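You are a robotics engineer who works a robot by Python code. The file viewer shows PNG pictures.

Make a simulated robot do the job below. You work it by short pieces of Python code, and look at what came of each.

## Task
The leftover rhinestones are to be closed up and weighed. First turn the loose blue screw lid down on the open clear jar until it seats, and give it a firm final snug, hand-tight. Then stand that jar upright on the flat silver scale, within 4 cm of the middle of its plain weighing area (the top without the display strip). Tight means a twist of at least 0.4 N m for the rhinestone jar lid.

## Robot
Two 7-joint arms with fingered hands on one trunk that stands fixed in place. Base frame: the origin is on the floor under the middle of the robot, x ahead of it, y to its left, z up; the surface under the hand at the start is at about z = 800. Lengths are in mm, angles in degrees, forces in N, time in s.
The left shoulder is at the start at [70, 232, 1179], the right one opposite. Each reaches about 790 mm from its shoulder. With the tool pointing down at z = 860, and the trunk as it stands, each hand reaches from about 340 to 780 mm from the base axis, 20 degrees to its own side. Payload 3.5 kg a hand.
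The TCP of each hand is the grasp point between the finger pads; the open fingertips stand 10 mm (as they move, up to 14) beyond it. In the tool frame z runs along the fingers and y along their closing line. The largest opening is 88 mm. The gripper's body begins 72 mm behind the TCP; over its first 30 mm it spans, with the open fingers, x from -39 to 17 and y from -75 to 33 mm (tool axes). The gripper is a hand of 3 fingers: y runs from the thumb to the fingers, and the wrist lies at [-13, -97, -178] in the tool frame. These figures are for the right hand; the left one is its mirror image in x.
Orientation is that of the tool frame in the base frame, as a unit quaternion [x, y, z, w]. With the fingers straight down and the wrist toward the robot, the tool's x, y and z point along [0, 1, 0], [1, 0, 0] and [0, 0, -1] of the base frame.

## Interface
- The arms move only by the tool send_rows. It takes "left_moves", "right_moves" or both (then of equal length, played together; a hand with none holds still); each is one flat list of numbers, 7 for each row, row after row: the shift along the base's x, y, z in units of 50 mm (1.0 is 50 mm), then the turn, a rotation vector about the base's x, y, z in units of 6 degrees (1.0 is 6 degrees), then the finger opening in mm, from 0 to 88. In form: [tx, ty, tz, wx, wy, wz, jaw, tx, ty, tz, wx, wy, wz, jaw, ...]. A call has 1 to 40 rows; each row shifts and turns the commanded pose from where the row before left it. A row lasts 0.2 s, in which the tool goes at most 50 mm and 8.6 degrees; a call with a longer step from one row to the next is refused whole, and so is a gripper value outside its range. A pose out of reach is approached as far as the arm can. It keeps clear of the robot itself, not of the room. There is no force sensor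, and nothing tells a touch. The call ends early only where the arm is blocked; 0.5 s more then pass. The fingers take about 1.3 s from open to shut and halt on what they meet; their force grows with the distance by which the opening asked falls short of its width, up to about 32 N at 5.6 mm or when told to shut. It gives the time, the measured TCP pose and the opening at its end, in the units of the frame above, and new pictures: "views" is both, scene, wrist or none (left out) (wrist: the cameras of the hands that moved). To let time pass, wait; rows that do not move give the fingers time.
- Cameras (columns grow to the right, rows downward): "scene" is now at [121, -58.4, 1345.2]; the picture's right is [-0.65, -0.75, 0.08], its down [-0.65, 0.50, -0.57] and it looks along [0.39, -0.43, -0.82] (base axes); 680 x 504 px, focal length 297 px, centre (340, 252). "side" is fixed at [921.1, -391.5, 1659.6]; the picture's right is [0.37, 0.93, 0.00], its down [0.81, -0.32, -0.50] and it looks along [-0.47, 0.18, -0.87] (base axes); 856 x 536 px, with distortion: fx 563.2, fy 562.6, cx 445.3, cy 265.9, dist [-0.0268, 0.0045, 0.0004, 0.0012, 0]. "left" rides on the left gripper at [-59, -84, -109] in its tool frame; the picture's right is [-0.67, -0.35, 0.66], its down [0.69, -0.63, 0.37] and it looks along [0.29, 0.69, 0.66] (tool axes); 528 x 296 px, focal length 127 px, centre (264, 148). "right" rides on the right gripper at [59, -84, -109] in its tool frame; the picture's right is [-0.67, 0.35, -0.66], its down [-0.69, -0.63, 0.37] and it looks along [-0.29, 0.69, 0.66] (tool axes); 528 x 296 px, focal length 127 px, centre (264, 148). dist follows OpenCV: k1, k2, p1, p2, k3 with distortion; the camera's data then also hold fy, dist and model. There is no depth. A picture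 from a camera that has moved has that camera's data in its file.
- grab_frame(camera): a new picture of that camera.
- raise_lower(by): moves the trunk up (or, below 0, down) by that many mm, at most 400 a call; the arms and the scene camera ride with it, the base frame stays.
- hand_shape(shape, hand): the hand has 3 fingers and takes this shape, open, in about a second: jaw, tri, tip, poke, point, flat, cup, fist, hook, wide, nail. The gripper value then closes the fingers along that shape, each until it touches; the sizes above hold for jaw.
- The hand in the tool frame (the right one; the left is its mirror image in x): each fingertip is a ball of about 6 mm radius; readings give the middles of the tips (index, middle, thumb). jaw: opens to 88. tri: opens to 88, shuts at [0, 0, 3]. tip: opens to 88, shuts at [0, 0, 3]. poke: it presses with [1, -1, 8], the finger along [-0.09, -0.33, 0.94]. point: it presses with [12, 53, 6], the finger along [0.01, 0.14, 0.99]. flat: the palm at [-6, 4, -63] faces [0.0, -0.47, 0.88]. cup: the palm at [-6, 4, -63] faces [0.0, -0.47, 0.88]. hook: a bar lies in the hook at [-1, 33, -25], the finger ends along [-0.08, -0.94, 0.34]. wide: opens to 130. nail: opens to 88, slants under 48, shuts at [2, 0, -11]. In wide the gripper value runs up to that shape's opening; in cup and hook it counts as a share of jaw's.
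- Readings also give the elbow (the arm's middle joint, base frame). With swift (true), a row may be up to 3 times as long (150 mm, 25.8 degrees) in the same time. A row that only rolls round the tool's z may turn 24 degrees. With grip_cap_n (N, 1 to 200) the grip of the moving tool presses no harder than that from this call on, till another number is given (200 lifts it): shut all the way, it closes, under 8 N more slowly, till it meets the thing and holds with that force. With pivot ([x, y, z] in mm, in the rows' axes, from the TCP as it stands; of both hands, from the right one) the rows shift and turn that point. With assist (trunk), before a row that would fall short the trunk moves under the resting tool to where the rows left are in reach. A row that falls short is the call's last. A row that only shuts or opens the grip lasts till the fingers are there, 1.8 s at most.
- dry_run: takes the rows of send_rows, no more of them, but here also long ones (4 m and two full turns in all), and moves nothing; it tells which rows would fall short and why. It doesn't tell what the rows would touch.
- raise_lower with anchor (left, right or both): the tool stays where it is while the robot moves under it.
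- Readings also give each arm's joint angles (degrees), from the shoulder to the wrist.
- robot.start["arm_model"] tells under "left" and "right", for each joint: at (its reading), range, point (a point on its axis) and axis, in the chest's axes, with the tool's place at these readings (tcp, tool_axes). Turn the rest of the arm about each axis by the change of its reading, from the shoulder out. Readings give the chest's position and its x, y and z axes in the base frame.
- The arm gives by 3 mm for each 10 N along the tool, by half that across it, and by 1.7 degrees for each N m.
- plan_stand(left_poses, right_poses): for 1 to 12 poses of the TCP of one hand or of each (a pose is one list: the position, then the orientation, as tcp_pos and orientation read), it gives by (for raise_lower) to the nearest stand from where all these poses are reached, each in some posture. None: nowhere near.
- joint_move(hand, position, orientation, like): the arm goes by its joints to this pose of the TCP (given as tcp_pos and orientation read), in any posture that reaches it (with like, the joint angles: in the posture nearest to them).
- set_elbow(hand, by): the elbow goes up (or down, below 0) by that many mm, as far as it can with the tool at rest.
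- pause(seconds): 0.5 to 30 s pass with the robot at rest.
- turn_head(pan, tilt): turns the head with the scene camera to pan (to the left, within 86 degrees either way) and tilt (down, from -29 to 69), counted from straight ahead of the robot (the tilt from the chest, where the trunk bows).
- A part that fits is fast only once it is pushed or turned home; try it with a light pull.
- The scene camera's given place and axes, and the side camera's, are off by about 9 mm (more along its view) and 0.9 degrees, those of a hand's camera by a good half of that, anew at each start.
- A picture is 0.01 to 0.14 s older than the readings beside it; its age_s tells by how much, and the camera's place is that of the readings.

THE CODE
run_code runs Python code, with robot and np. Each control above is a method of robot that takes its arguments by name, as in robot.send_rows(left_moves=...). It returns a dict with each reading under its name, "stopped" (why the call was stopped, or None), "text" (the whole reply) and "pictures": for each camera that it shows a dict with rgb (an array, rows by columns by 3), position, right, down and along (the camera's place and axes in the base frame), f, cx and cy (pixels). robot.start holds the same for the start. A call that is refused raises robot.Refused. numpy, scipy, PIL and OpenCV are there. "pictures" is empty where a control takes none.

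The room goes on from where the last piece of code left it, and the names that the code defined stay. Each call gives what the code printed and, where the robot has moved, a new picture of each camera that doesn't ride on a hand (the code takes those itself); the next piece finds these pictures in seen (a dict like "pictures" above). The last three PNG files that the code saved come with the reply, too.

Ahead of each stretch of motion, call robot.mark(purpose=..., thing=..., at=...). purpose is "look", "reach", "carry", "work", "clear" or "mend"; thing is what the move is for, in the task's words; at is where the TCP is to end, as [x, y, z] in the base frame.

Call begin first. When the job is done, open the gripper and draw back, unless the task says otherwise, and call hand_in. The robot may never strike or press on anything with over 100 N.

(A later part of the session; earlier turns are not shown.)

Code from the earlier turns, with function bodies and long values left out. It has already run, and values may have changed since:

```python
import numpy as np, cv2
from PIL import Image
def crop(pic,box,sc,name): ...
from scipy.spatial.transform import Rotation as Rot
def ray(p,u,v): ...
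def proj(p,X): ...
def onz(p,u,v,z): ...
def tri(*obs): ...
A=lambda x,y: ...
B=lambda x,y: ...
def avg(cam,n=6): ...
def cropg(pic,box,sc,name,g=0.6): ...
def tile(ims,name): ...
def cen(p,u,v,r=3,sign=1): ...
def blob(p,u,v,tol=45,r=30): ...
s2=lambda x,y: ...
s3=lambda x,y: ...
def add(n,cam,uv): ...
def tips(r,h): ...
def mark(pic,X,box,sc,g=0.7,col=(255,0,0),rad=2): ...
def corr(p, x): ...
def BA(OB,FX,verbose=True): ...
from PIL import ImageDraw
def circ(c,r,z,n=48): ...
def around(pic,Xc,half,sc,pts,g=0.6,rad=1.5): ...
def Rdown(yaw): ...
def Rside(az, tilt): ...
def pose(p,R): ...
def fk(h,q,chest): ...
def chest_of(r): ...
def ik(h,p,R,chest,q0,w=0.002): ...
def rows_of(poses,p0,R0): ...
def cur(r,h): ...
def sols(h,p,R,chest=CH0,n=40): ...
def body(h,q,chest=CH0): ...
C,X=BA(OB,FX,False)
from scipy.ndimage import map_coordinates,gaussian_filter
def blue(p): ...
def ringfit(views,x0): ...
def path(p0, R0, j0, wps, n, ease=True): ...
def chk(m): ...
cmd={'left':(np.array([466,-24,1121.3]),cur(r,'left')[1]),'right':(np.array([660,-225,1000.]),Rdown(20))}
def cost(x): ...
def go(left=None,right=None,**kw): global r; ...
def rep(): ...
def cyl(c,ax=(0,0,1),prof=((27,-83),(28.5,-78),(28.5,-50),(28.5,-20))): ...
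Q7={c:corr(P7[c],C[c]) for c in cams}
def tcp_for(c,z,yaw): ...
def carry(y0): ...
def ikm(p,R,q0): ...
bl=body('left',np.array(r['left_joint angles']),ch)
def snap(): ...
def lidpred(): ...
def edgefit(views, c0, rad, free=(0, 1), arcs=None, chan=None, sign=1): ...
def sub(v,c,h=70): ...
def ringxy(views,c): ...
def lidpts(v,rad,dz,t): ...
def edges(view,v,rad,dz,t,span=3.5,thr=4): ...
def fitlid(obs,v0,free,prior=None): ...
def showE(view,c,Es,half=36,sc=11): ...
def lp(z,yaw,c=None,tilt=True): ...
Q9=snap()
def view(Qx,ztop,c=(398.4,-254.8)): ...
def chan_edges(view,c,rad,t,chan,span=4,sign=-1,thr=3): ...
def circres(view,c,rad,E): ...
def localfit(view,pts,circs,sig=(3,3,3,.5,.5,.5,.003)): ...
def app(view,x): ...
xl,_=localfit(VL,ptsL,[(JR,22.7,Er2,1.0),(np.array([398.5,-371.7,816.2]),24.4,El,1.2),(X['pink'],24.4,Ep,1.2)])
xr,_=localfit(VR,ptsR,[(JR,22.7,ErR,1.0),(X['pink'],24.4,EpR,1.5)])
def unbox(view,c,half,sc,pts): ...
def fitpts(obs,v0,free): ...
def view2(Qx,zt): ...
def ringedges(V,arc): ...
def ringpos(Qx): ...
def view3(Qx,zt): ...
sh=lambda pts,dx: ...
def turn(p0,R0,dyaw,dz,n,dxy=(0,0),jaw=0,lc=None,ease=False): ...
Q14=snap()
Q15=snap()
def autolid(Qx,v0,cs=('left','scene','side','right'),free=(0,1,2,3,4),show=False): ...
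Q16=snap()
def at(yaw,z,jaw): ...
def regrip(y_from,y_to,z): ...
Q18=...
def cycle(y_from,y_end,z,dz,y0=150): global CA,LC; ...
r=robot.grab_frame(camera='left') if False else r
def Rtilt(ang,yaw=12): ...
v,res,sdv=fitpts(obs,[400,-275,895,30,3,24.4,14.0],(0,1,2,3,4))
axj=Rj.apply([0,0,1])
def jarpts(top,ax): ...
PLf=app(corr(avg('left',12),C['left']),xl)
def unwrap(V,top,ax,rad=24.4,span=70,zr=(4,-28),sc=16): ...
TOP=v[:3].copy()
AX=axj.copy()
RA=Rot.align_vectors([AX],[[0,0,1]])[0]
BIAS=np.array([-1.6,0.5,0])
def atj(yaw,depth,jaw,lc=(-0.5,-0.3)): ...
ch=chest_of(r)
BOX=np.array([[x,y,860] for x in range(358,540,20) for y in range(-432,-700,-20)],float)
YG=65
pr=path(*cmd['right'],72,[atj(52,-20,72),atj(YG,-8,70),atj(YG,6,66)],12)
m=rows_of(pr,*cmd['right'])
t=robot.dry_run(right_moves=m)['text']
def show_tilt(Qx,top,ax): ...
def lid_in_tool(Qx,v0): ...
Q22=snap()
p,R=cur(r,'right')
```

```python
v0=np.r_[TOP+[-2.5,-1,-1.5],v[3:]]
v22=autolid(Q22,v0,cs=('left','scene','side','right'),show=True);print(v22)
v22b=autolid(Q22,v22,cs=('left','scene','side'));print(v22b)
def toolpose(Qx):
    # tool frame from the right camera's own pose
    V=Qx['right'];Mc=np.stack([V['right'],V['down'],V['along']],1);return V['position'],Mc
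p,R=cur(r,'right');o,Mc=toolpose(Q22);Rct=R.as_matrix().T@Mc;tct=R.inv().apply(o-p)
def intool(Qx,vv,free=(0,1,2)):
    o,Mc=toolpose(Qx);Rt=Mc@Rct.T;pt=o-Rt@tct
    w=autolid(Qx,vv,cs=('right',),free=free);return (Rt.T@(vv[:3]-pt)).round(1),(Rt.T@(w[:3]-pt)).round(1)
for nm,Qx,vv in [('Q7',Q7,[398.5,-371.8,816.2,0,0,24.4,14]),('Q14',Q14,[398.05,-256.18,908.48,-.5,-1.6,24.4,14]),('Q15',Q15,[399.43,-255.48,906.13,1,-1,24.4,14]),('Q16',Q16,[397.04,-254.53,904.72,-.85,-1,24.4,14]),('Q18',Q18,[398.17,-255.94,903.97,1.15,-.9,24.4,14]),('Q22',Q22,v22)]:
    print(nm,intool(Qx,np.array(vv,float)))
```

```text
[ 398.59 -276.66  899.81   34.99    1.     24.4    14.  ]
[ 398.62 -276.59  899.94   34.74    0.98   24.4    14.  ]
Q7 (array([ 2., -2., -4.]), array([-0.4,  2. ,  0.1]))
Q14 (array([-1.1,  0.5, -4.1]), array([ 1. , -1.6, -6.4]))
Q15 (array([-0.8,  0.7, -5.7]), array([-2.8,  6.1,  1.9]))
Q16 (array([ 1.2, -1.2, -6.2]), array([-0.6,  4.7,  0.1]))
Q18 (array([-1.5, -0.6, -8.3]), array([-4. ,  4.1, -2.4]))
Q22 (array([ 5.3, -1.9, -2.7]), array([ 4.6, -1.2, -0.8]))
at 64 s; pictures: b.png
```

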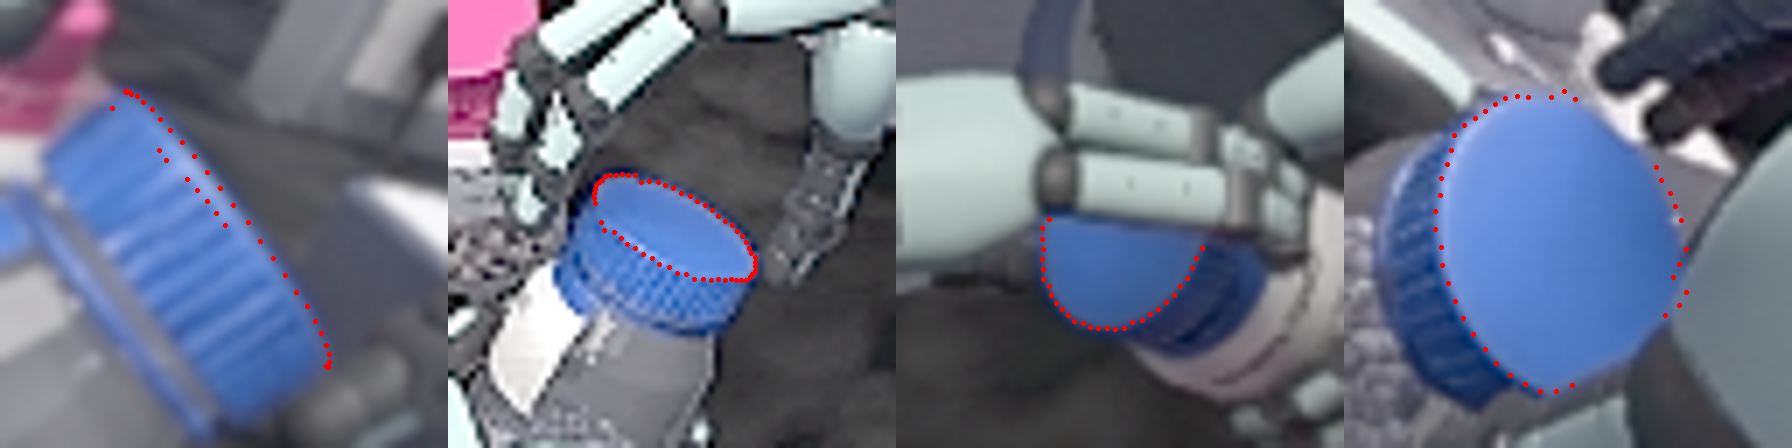

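```python
p0_,R0_=cmd['right']
AX=Rot.from_rotvec(np.radians([v22[3],v22[4],0])).apply([0,0,1]);TOP=v22[:3].copy()
R1_=Rot.align_vectors([AX],[-R0_.as_matrix()[:,2]])[0]*R0_
p1_=p0_+R0_.apply([3.8,-0.6,2.6])
pr=[((p0_+p1_)/2,R1_,62),(p1_,R1_,58),(p1_,R1_,0)]
robot.mark(purpose='reach',thing='blue screw lid',at=[float(v) for v in p1_])
go(right=pr,grip_cap_n=200)
def twist():
    out={}
    for h in ['left','right']:
        p,R=cur(r,h);out[h]=round(float(np.degrees((R*cmd[h][1].inv()).as_rotvec())@AX),2)
    print('twist about the jar axis',out);return out
tw0=twist()
Q23=snap();v23=autolid(Q23,v22,cs=('left','scene','side','right'));print(v23,intool(Q23,v23))
show_tilt(Q23,v23[:3],AX)
```

```text
t 65.7 stopped None
left [ 398.9 -260.2  839.9] dpos [-0.02  0.21  1.9 ] drot [0.01 0.08 0.04] gap 37.9 [[-5.9, 25.6, 2.0], [9.7, 24.3, 1.3], [0.0, -20.7, 0.8]] [46.9, -1.4, -73.2, 83.1, -7.8, -57.9, 155.8]
right [ 399.7 -273.5  894.9] dpos [ 0.61 -1.85  0.02] drot [ 0.11 -0.06  0.2 ] gap 35.6 [[7.0, 27.3, 2.7], [-10.7, 26.8, 1.9], [0.9, -25.6, 1.3]] [7.2, 62.9, -7.8, 102.1, 148.4, -70.1, -44.1]
twist about the jar axis {'left': -0.01, 'right': 0.2}
[ 399.01 -274.08  901.42   32.89    1.51   24.4    14.  ] (array([ 2.9,  1.2, -6.1]), array([ 1.3,  4.1, -3.1]))
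at 66 s; pictures: scene, side, a.png, c.png
```

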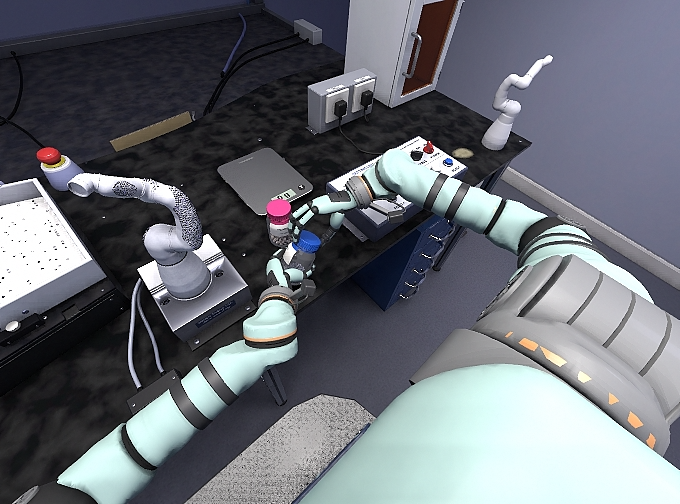

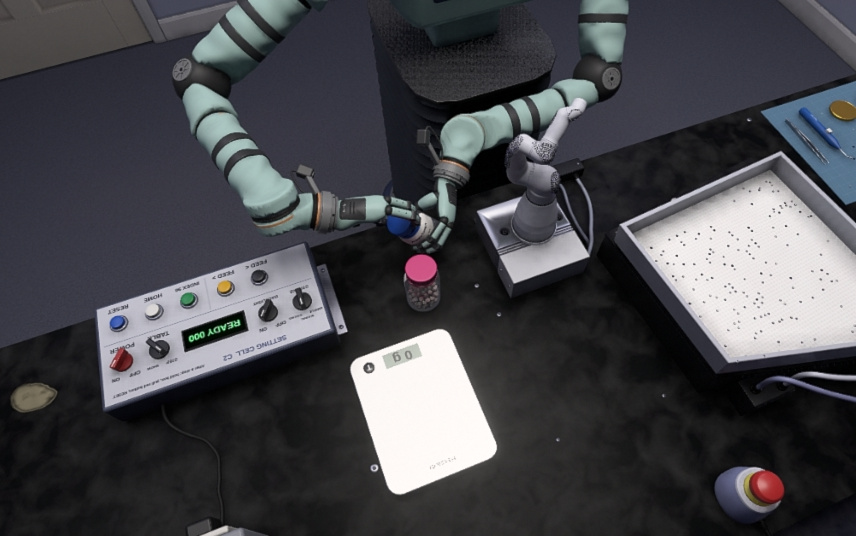

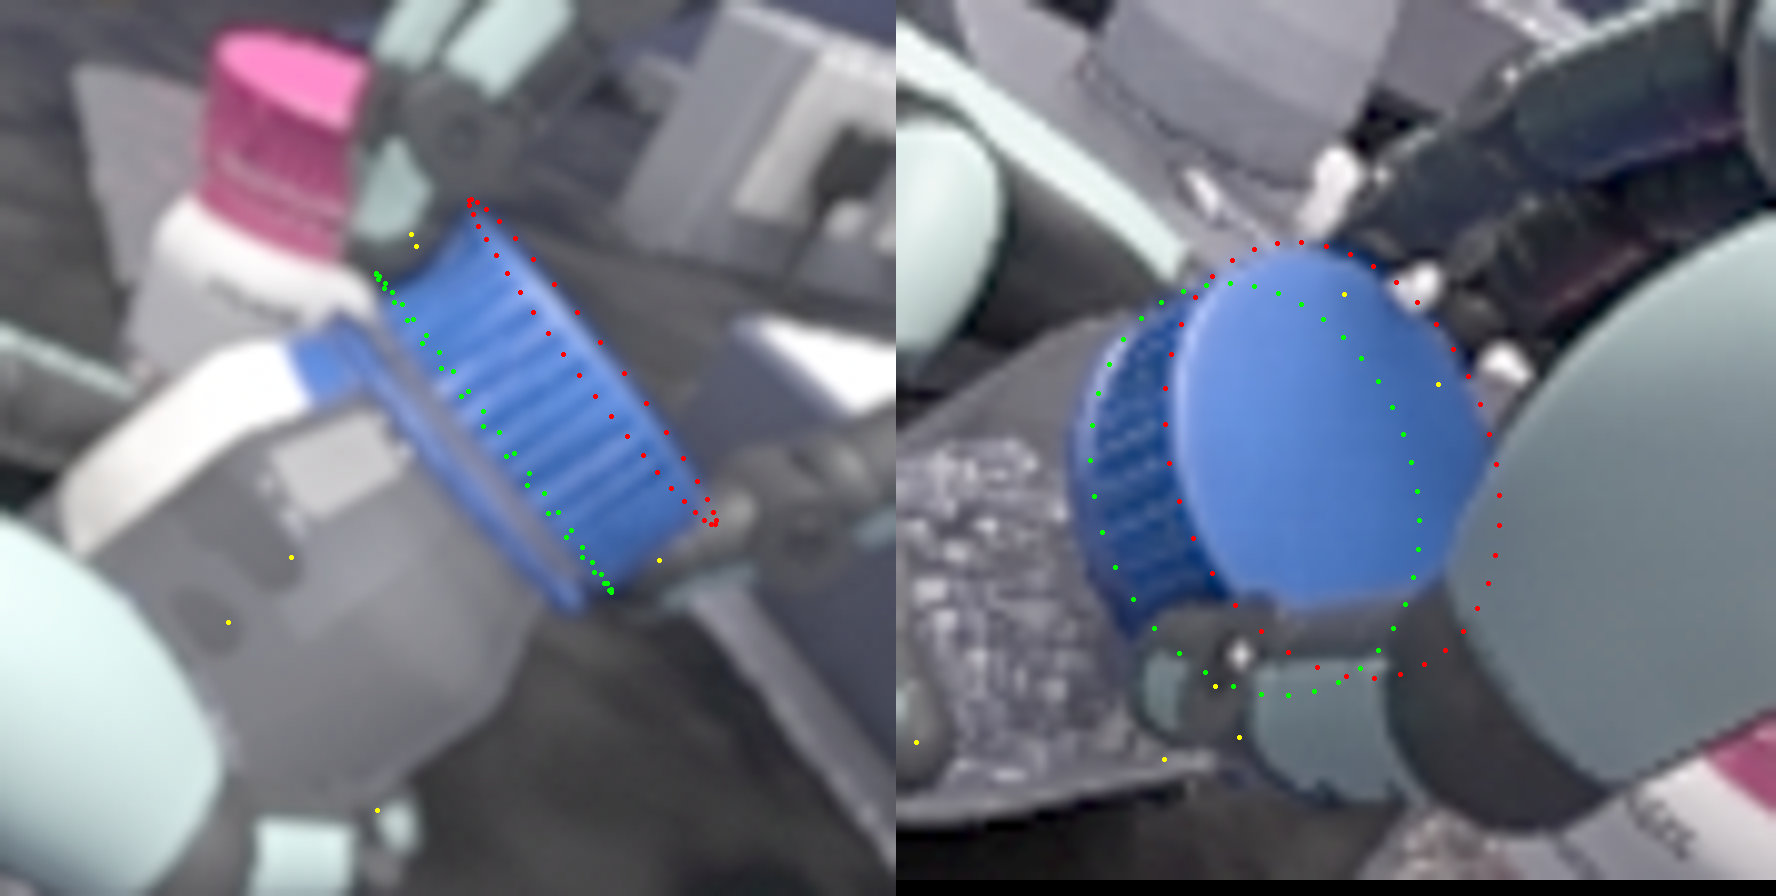

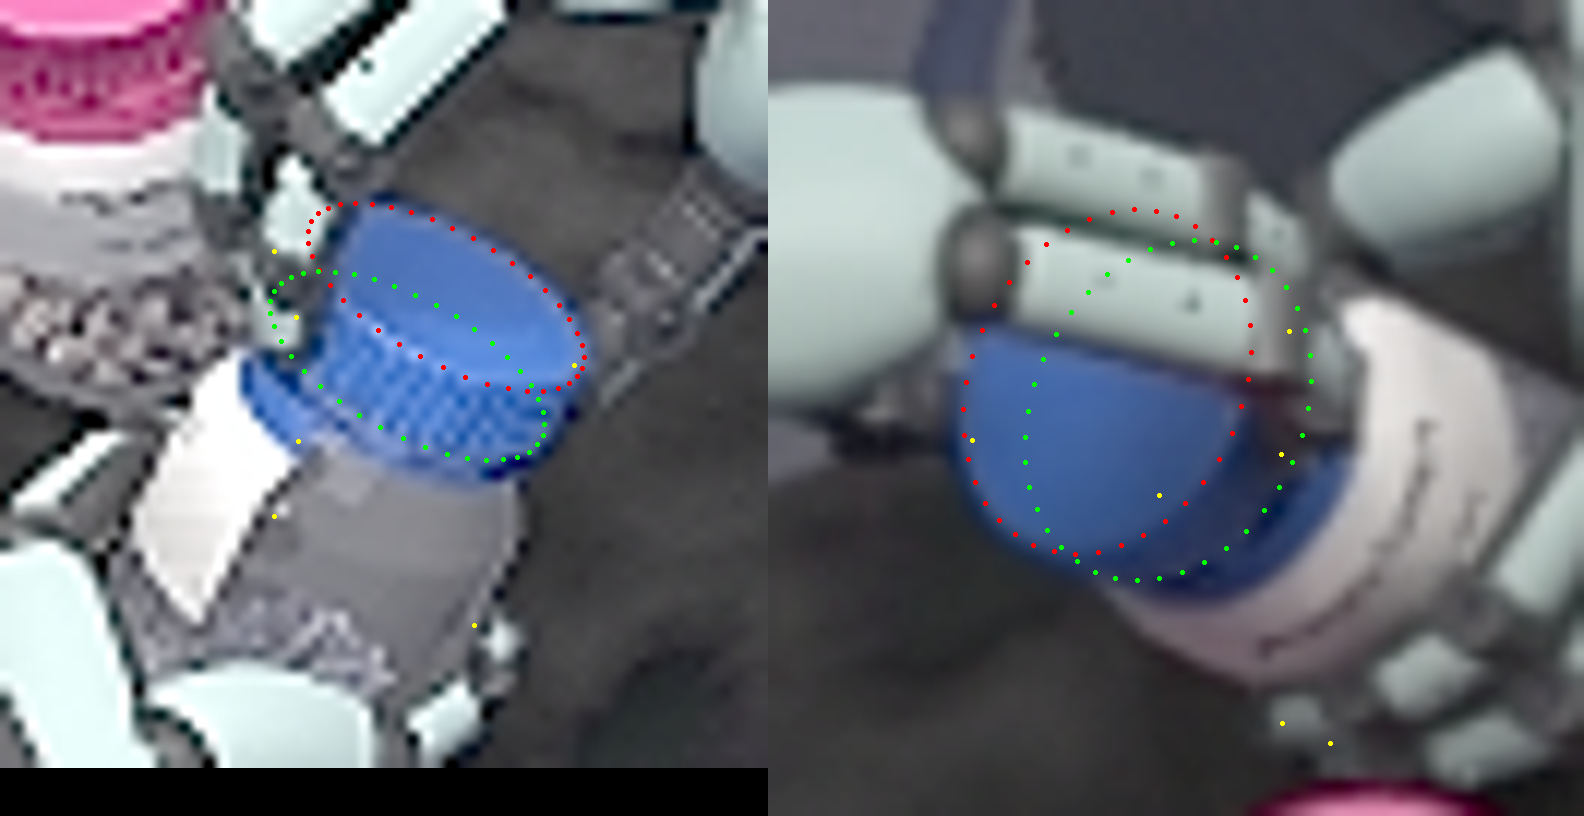

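```python
def snug(ang,n,lc=(-0.5,0.5,0)):
    p0,R0=cmd['right'];ax=-R0.as_matrix()[:,2];c=p0+R0.apply(lc);pr=[]
    for a in np.arange(1,n+1)/n:
        R=Rot.from_rotvec(-np.radians(ang*a)*ax)*R0;pr.append((c-R.apply(lc),R,0))
    robot.mark(purpose='work',thing='blue screw lid',at=[float(v) for v in pr[-1][0]])
    go(right=pr);return twist()
snug(14,3)
Q24=snap();v24=autolid(Q24,v23,cs=('left','scene','side','right'));print(v24,intool(Q24,v24))
show_tilt(Q24,v24[:3],AX)
```

```text
t 66.8 stopped None
left [ 398.1 -260.8  838.4] dpos [-0.82 -0.39  0.4 ] drot [ 0.02  0.53 -0.15] gap 36.6 [[-5.9, 25.6, 2.0], [8.9, 24.1, 1.8], [-0.8, -21.3, 1.0]] [47.1, -1.4, -73.2, 83.0, -7.2, -57.5, 155.6]
right [ 397.7 -273.6  895.8] dpos [-1.36 -2.09  0.82] drot [ 0.28 -0.17  0.35] gap 32.6 [[8.0, 26.4, 2.9], [-8.0, 28.3, 3.5], [-4.7, -25.3, 2.0]] [2.7, 66.5, -7.3, 107.8, 141.3, -56.6, -34.7]
twist about the jar axis {'left': -0.43, 'right': 0.39}
[ 399.24 -275.23  901.6    32.92    1.76   24.4    14.  ] (array([ 1.7,  1.2, -7.7]), array([-0.7,  6.1, -0.8]))
at 67 s; pictures: scene, side, a.png, c.png
```

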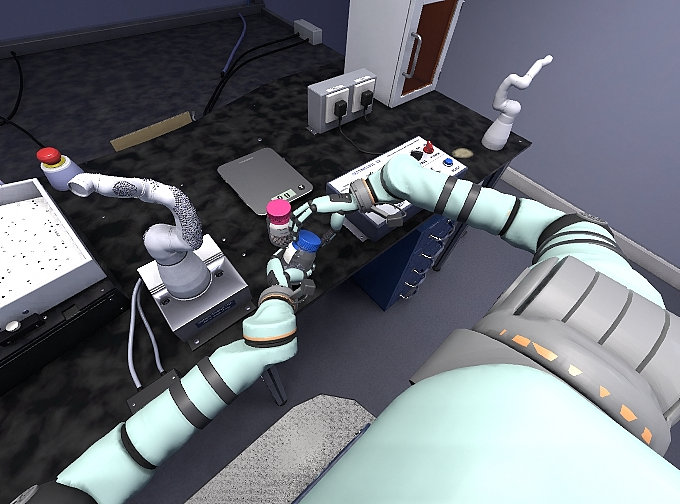

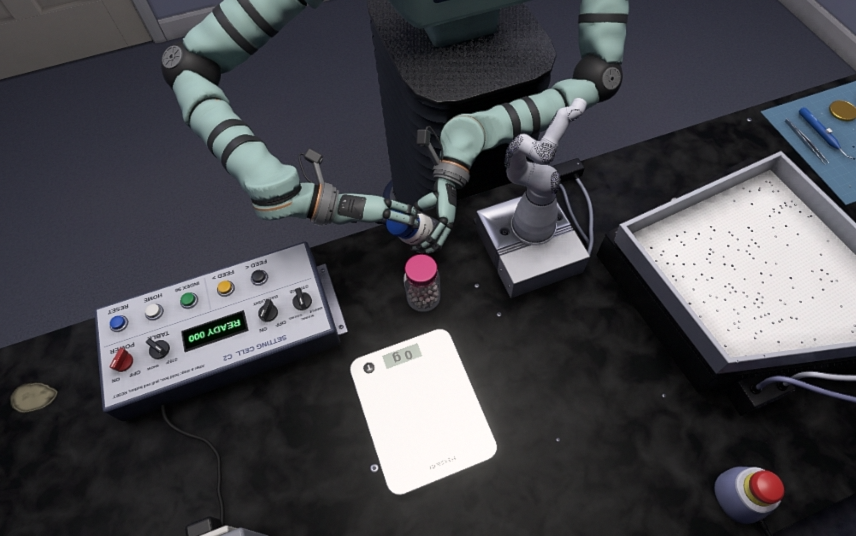

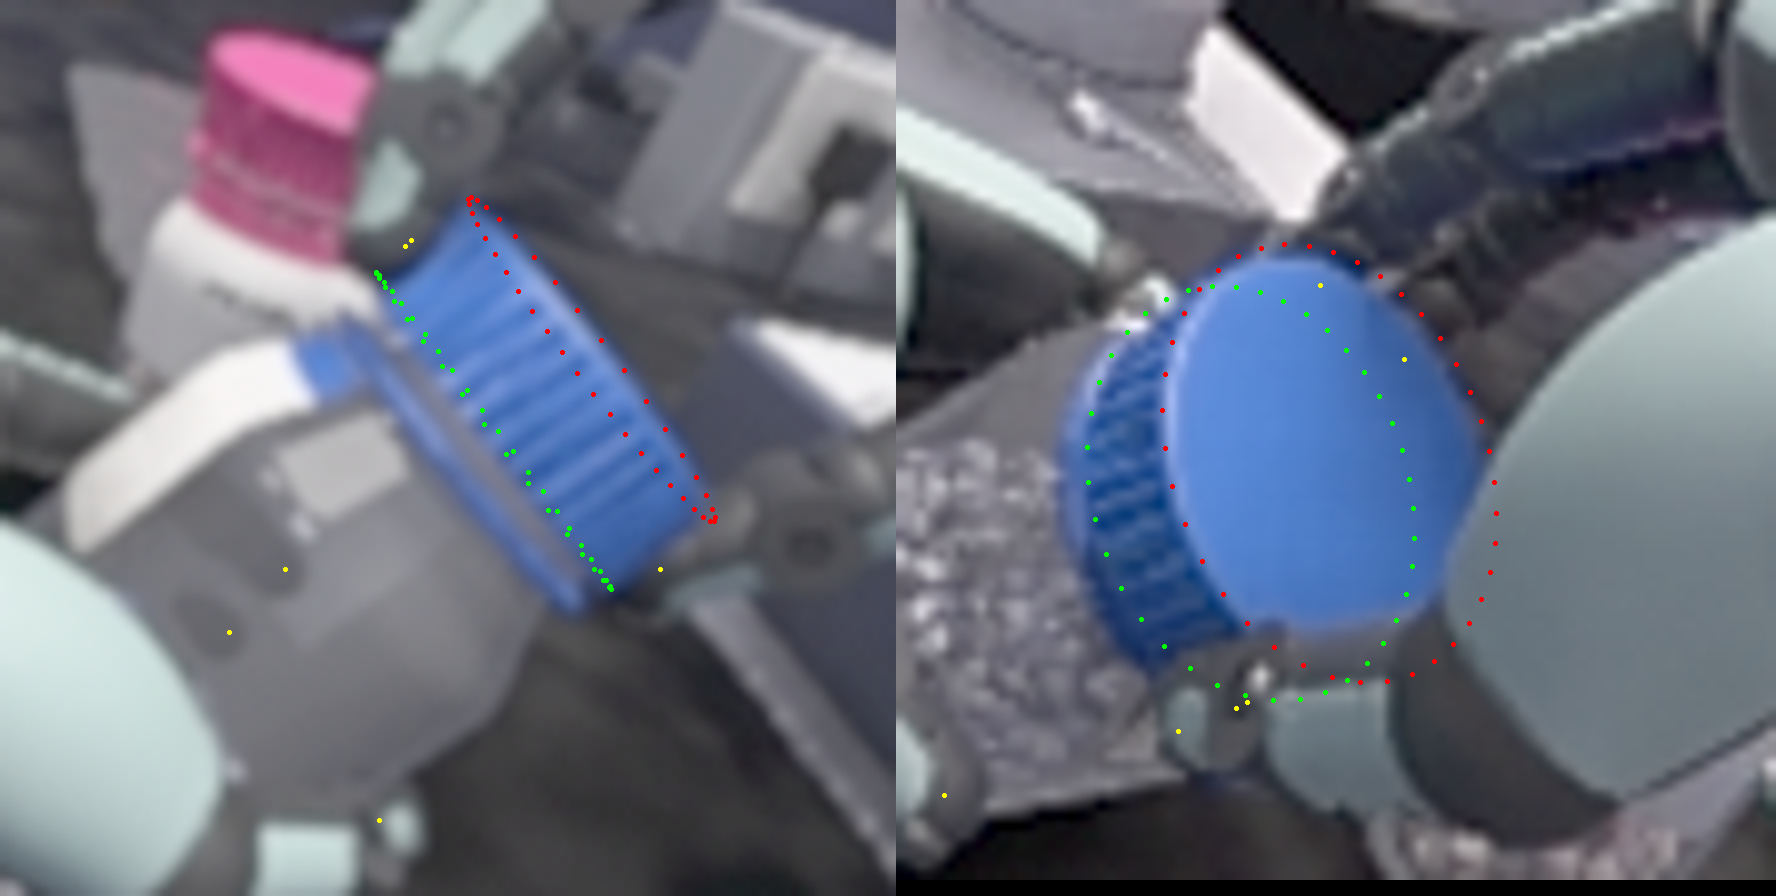

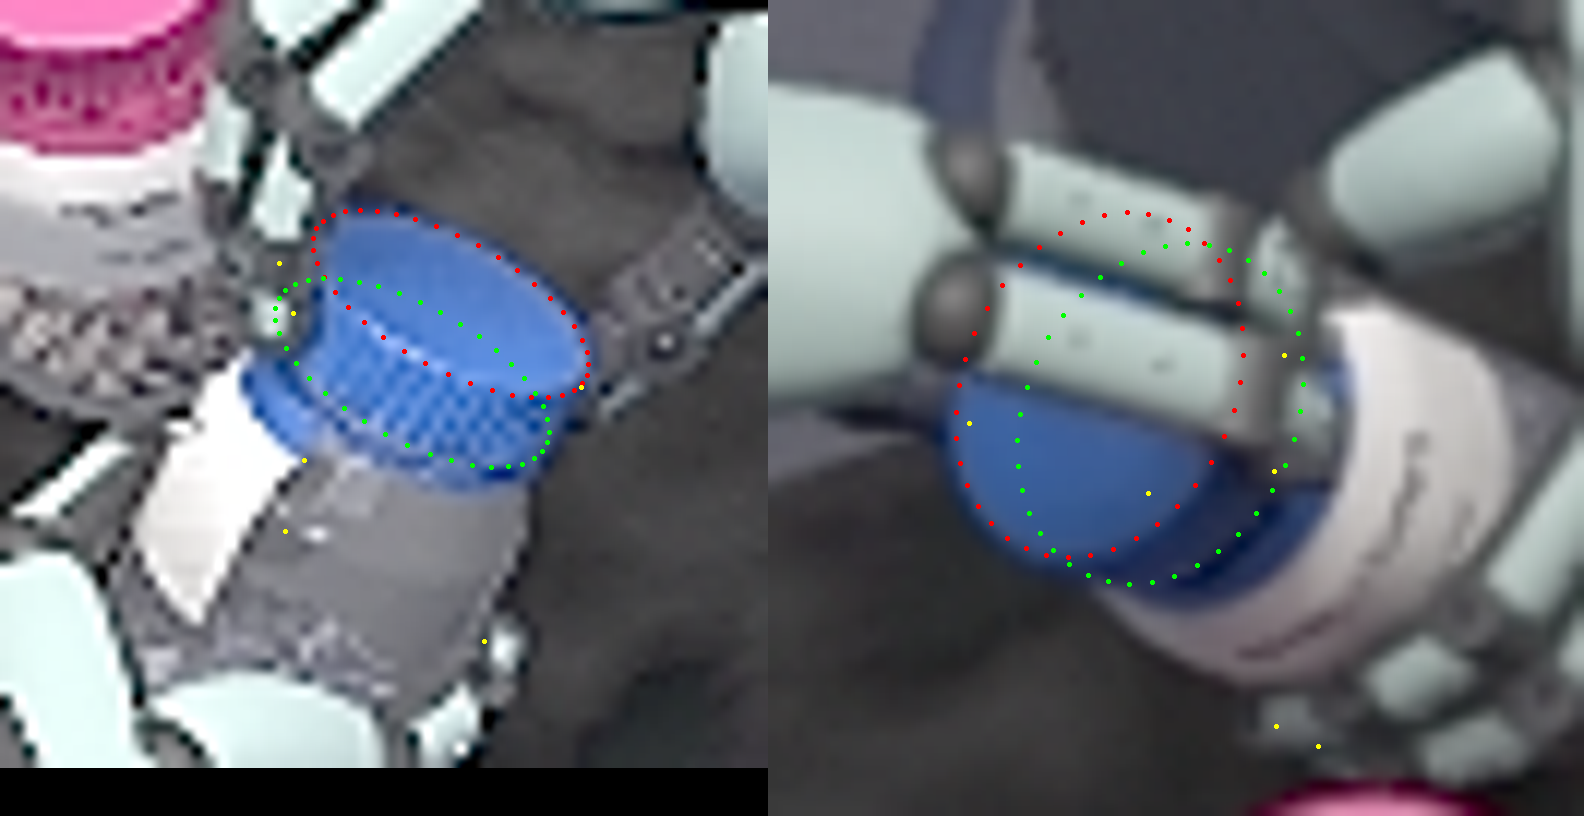

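```python
snug(10,2,lc=(-2,0.5,0))
Q25=snap();v25=autolid(Q25,v24,cs=('left','scene','side','right'));print(v25,intool(Q25,v25))
show_tilt(Q25,v25[:3],AX)
def axof(vv): return Rot.from_rotvec(np.radians([vv[3],vv[4],0])).apply([0,0,1])
def strips(L_):
    ims=[unwrap(app(Qx['left'],xl),vv[:3],axof(vv),zr=(2,-34),sc=8,span=75) for Qx,vv in L_]
    W_=ims[0].width;o=Image.new('RGB',(W_*2,sum(i.height for i in ims)));y=0
    for i in ims: o.paste(i.resize((W_*2,i.height)),(0,y));y+=i.height
    o.save('b.png')
strips([(Q23,v23),(Q24,v24),(Q25,v25)])
```

```text
t 67.7 stopped None
left [ 397.8 -261.1  837.9] dpos [-1.12 -0.69 -0.1 ] drot [ 0.08  0.63 -0.77] gap 36.0 [[-6.3, 23.9, 0.8], [9.1, 22.1, 0.8], [-0.5, -20.1, 1.4]] [47.4, -1.2, -73.3, 83.0, -6.8, -57.1, 155.4]
right [ 397.3 -270.9  895.4] dpos [-1.95  0.36  0.24] drot [ 0.34 -0.74  0.79] gap 32.1 [[9.3, 25.4, 3.9], [-7.3, 27.8, 3.0], [-3.9, -26.4, 1.9]] [0.3, 70.1, -8.3, 112.0, 135.2, -46.4, -26.6]
twist about the jar axis {'left': -0.99, 'right': 1.07}
[ 399.02 -273.28  902.45   35.91    3.06   24.4    14.  ] (array([ 3.3,  1.8, -5.5]), array([ 0.7,  6.1, -0.5]))
at 68 s; pictures: scene, side, a.png, c.png, b.png
```

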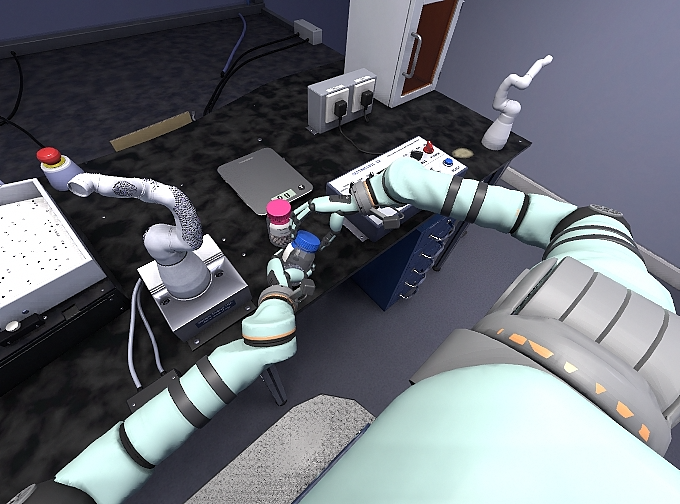

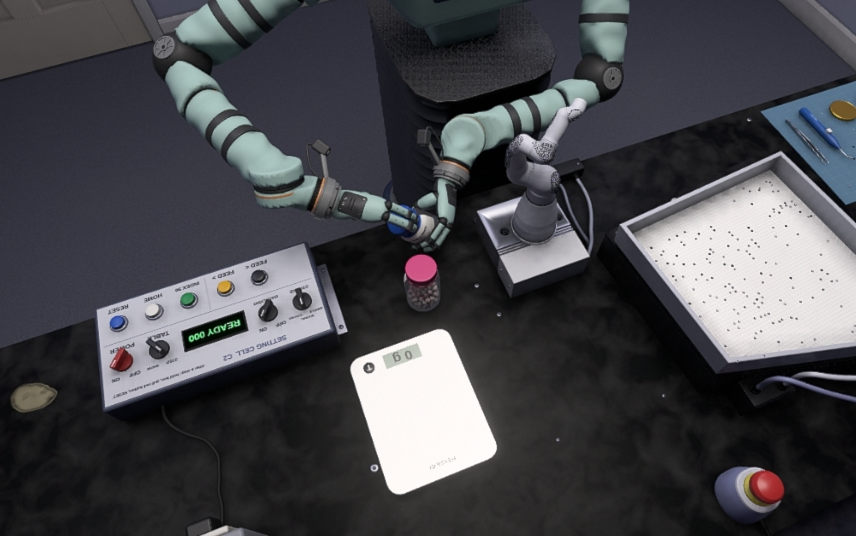

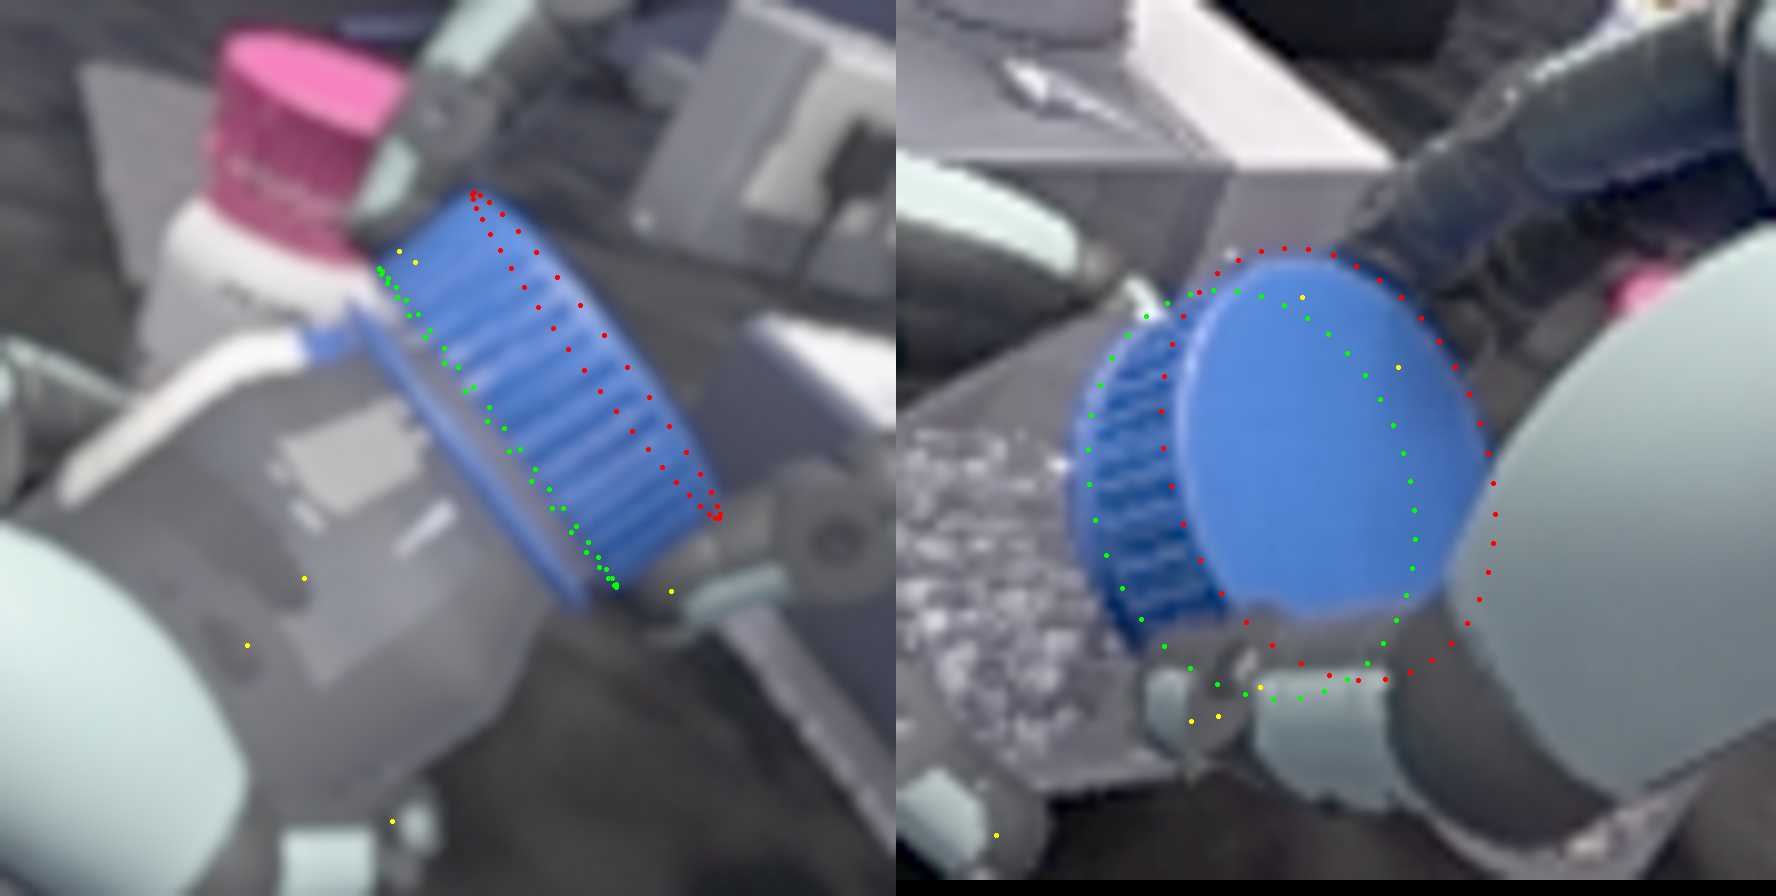

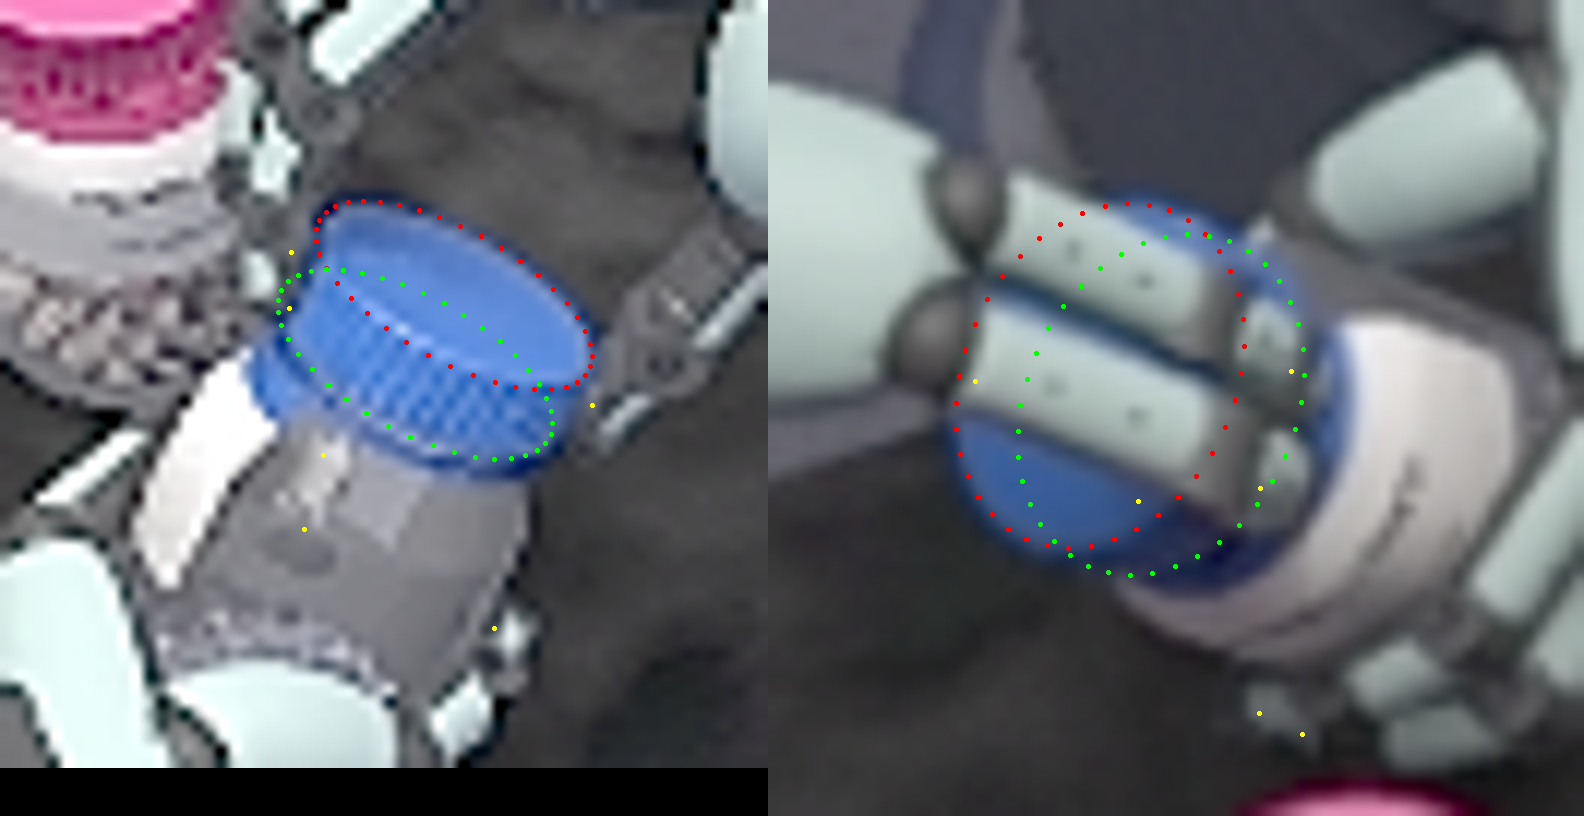

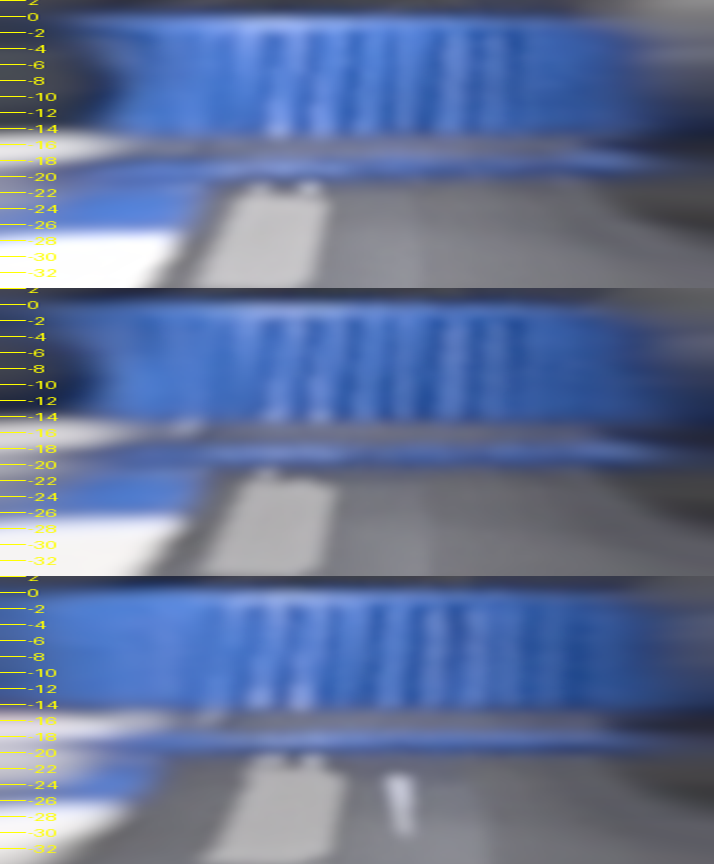

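```python
snug(5,1,lc=(-1,0.5,0))
Q26=snap();v26=autolid(Q26,v25,cs=('left','scene','side','right'));print(v26,intool(Q26,v26))
show_tilt(Q26,v26[:3],AX);strips([(Q24,v24),(Q25,v25),(Q26,v26)])
```

```text
t 69.0 stopped None
left [ 397.4 -261.3  837.8] dpos [-1.52 -0.89 -0.2 ] drot [-0.01  0.97 -0.99] gap 34.1 [[-3.5, 22.1, 0.9], [9.1, 18.2, 0.3], [-0.3, -18.9, 0.5]] [47.6, -1.1, -73.4, 83.1, -6.2, -56.8, 155.0]
right [ 397.8 -271.   894.9] dpos [-1.49  0.18 -0.31] drot [ 0.28 -1.16  1.02] gap 32.1 [[6.0, 26.7, 3.8], [-9.1, 27.0, 2.7], [-0.6, -26.5, 1.7]] [-0.5, 72.8, -9.4, 114.3, 131.5, -40.8, -21.8]
twist about the jar axis {'left': -1.37, 'right': 1.51}
[ 399.33 -272.81  902.29   35.11    3.19   24.4    14.  ] (array([ 2.7,  1.1, -4.5]), array([ 0.3,  6.3, -0.6]))
at 69 s; pictures: scene, side, a.png, c.png, b.png
```

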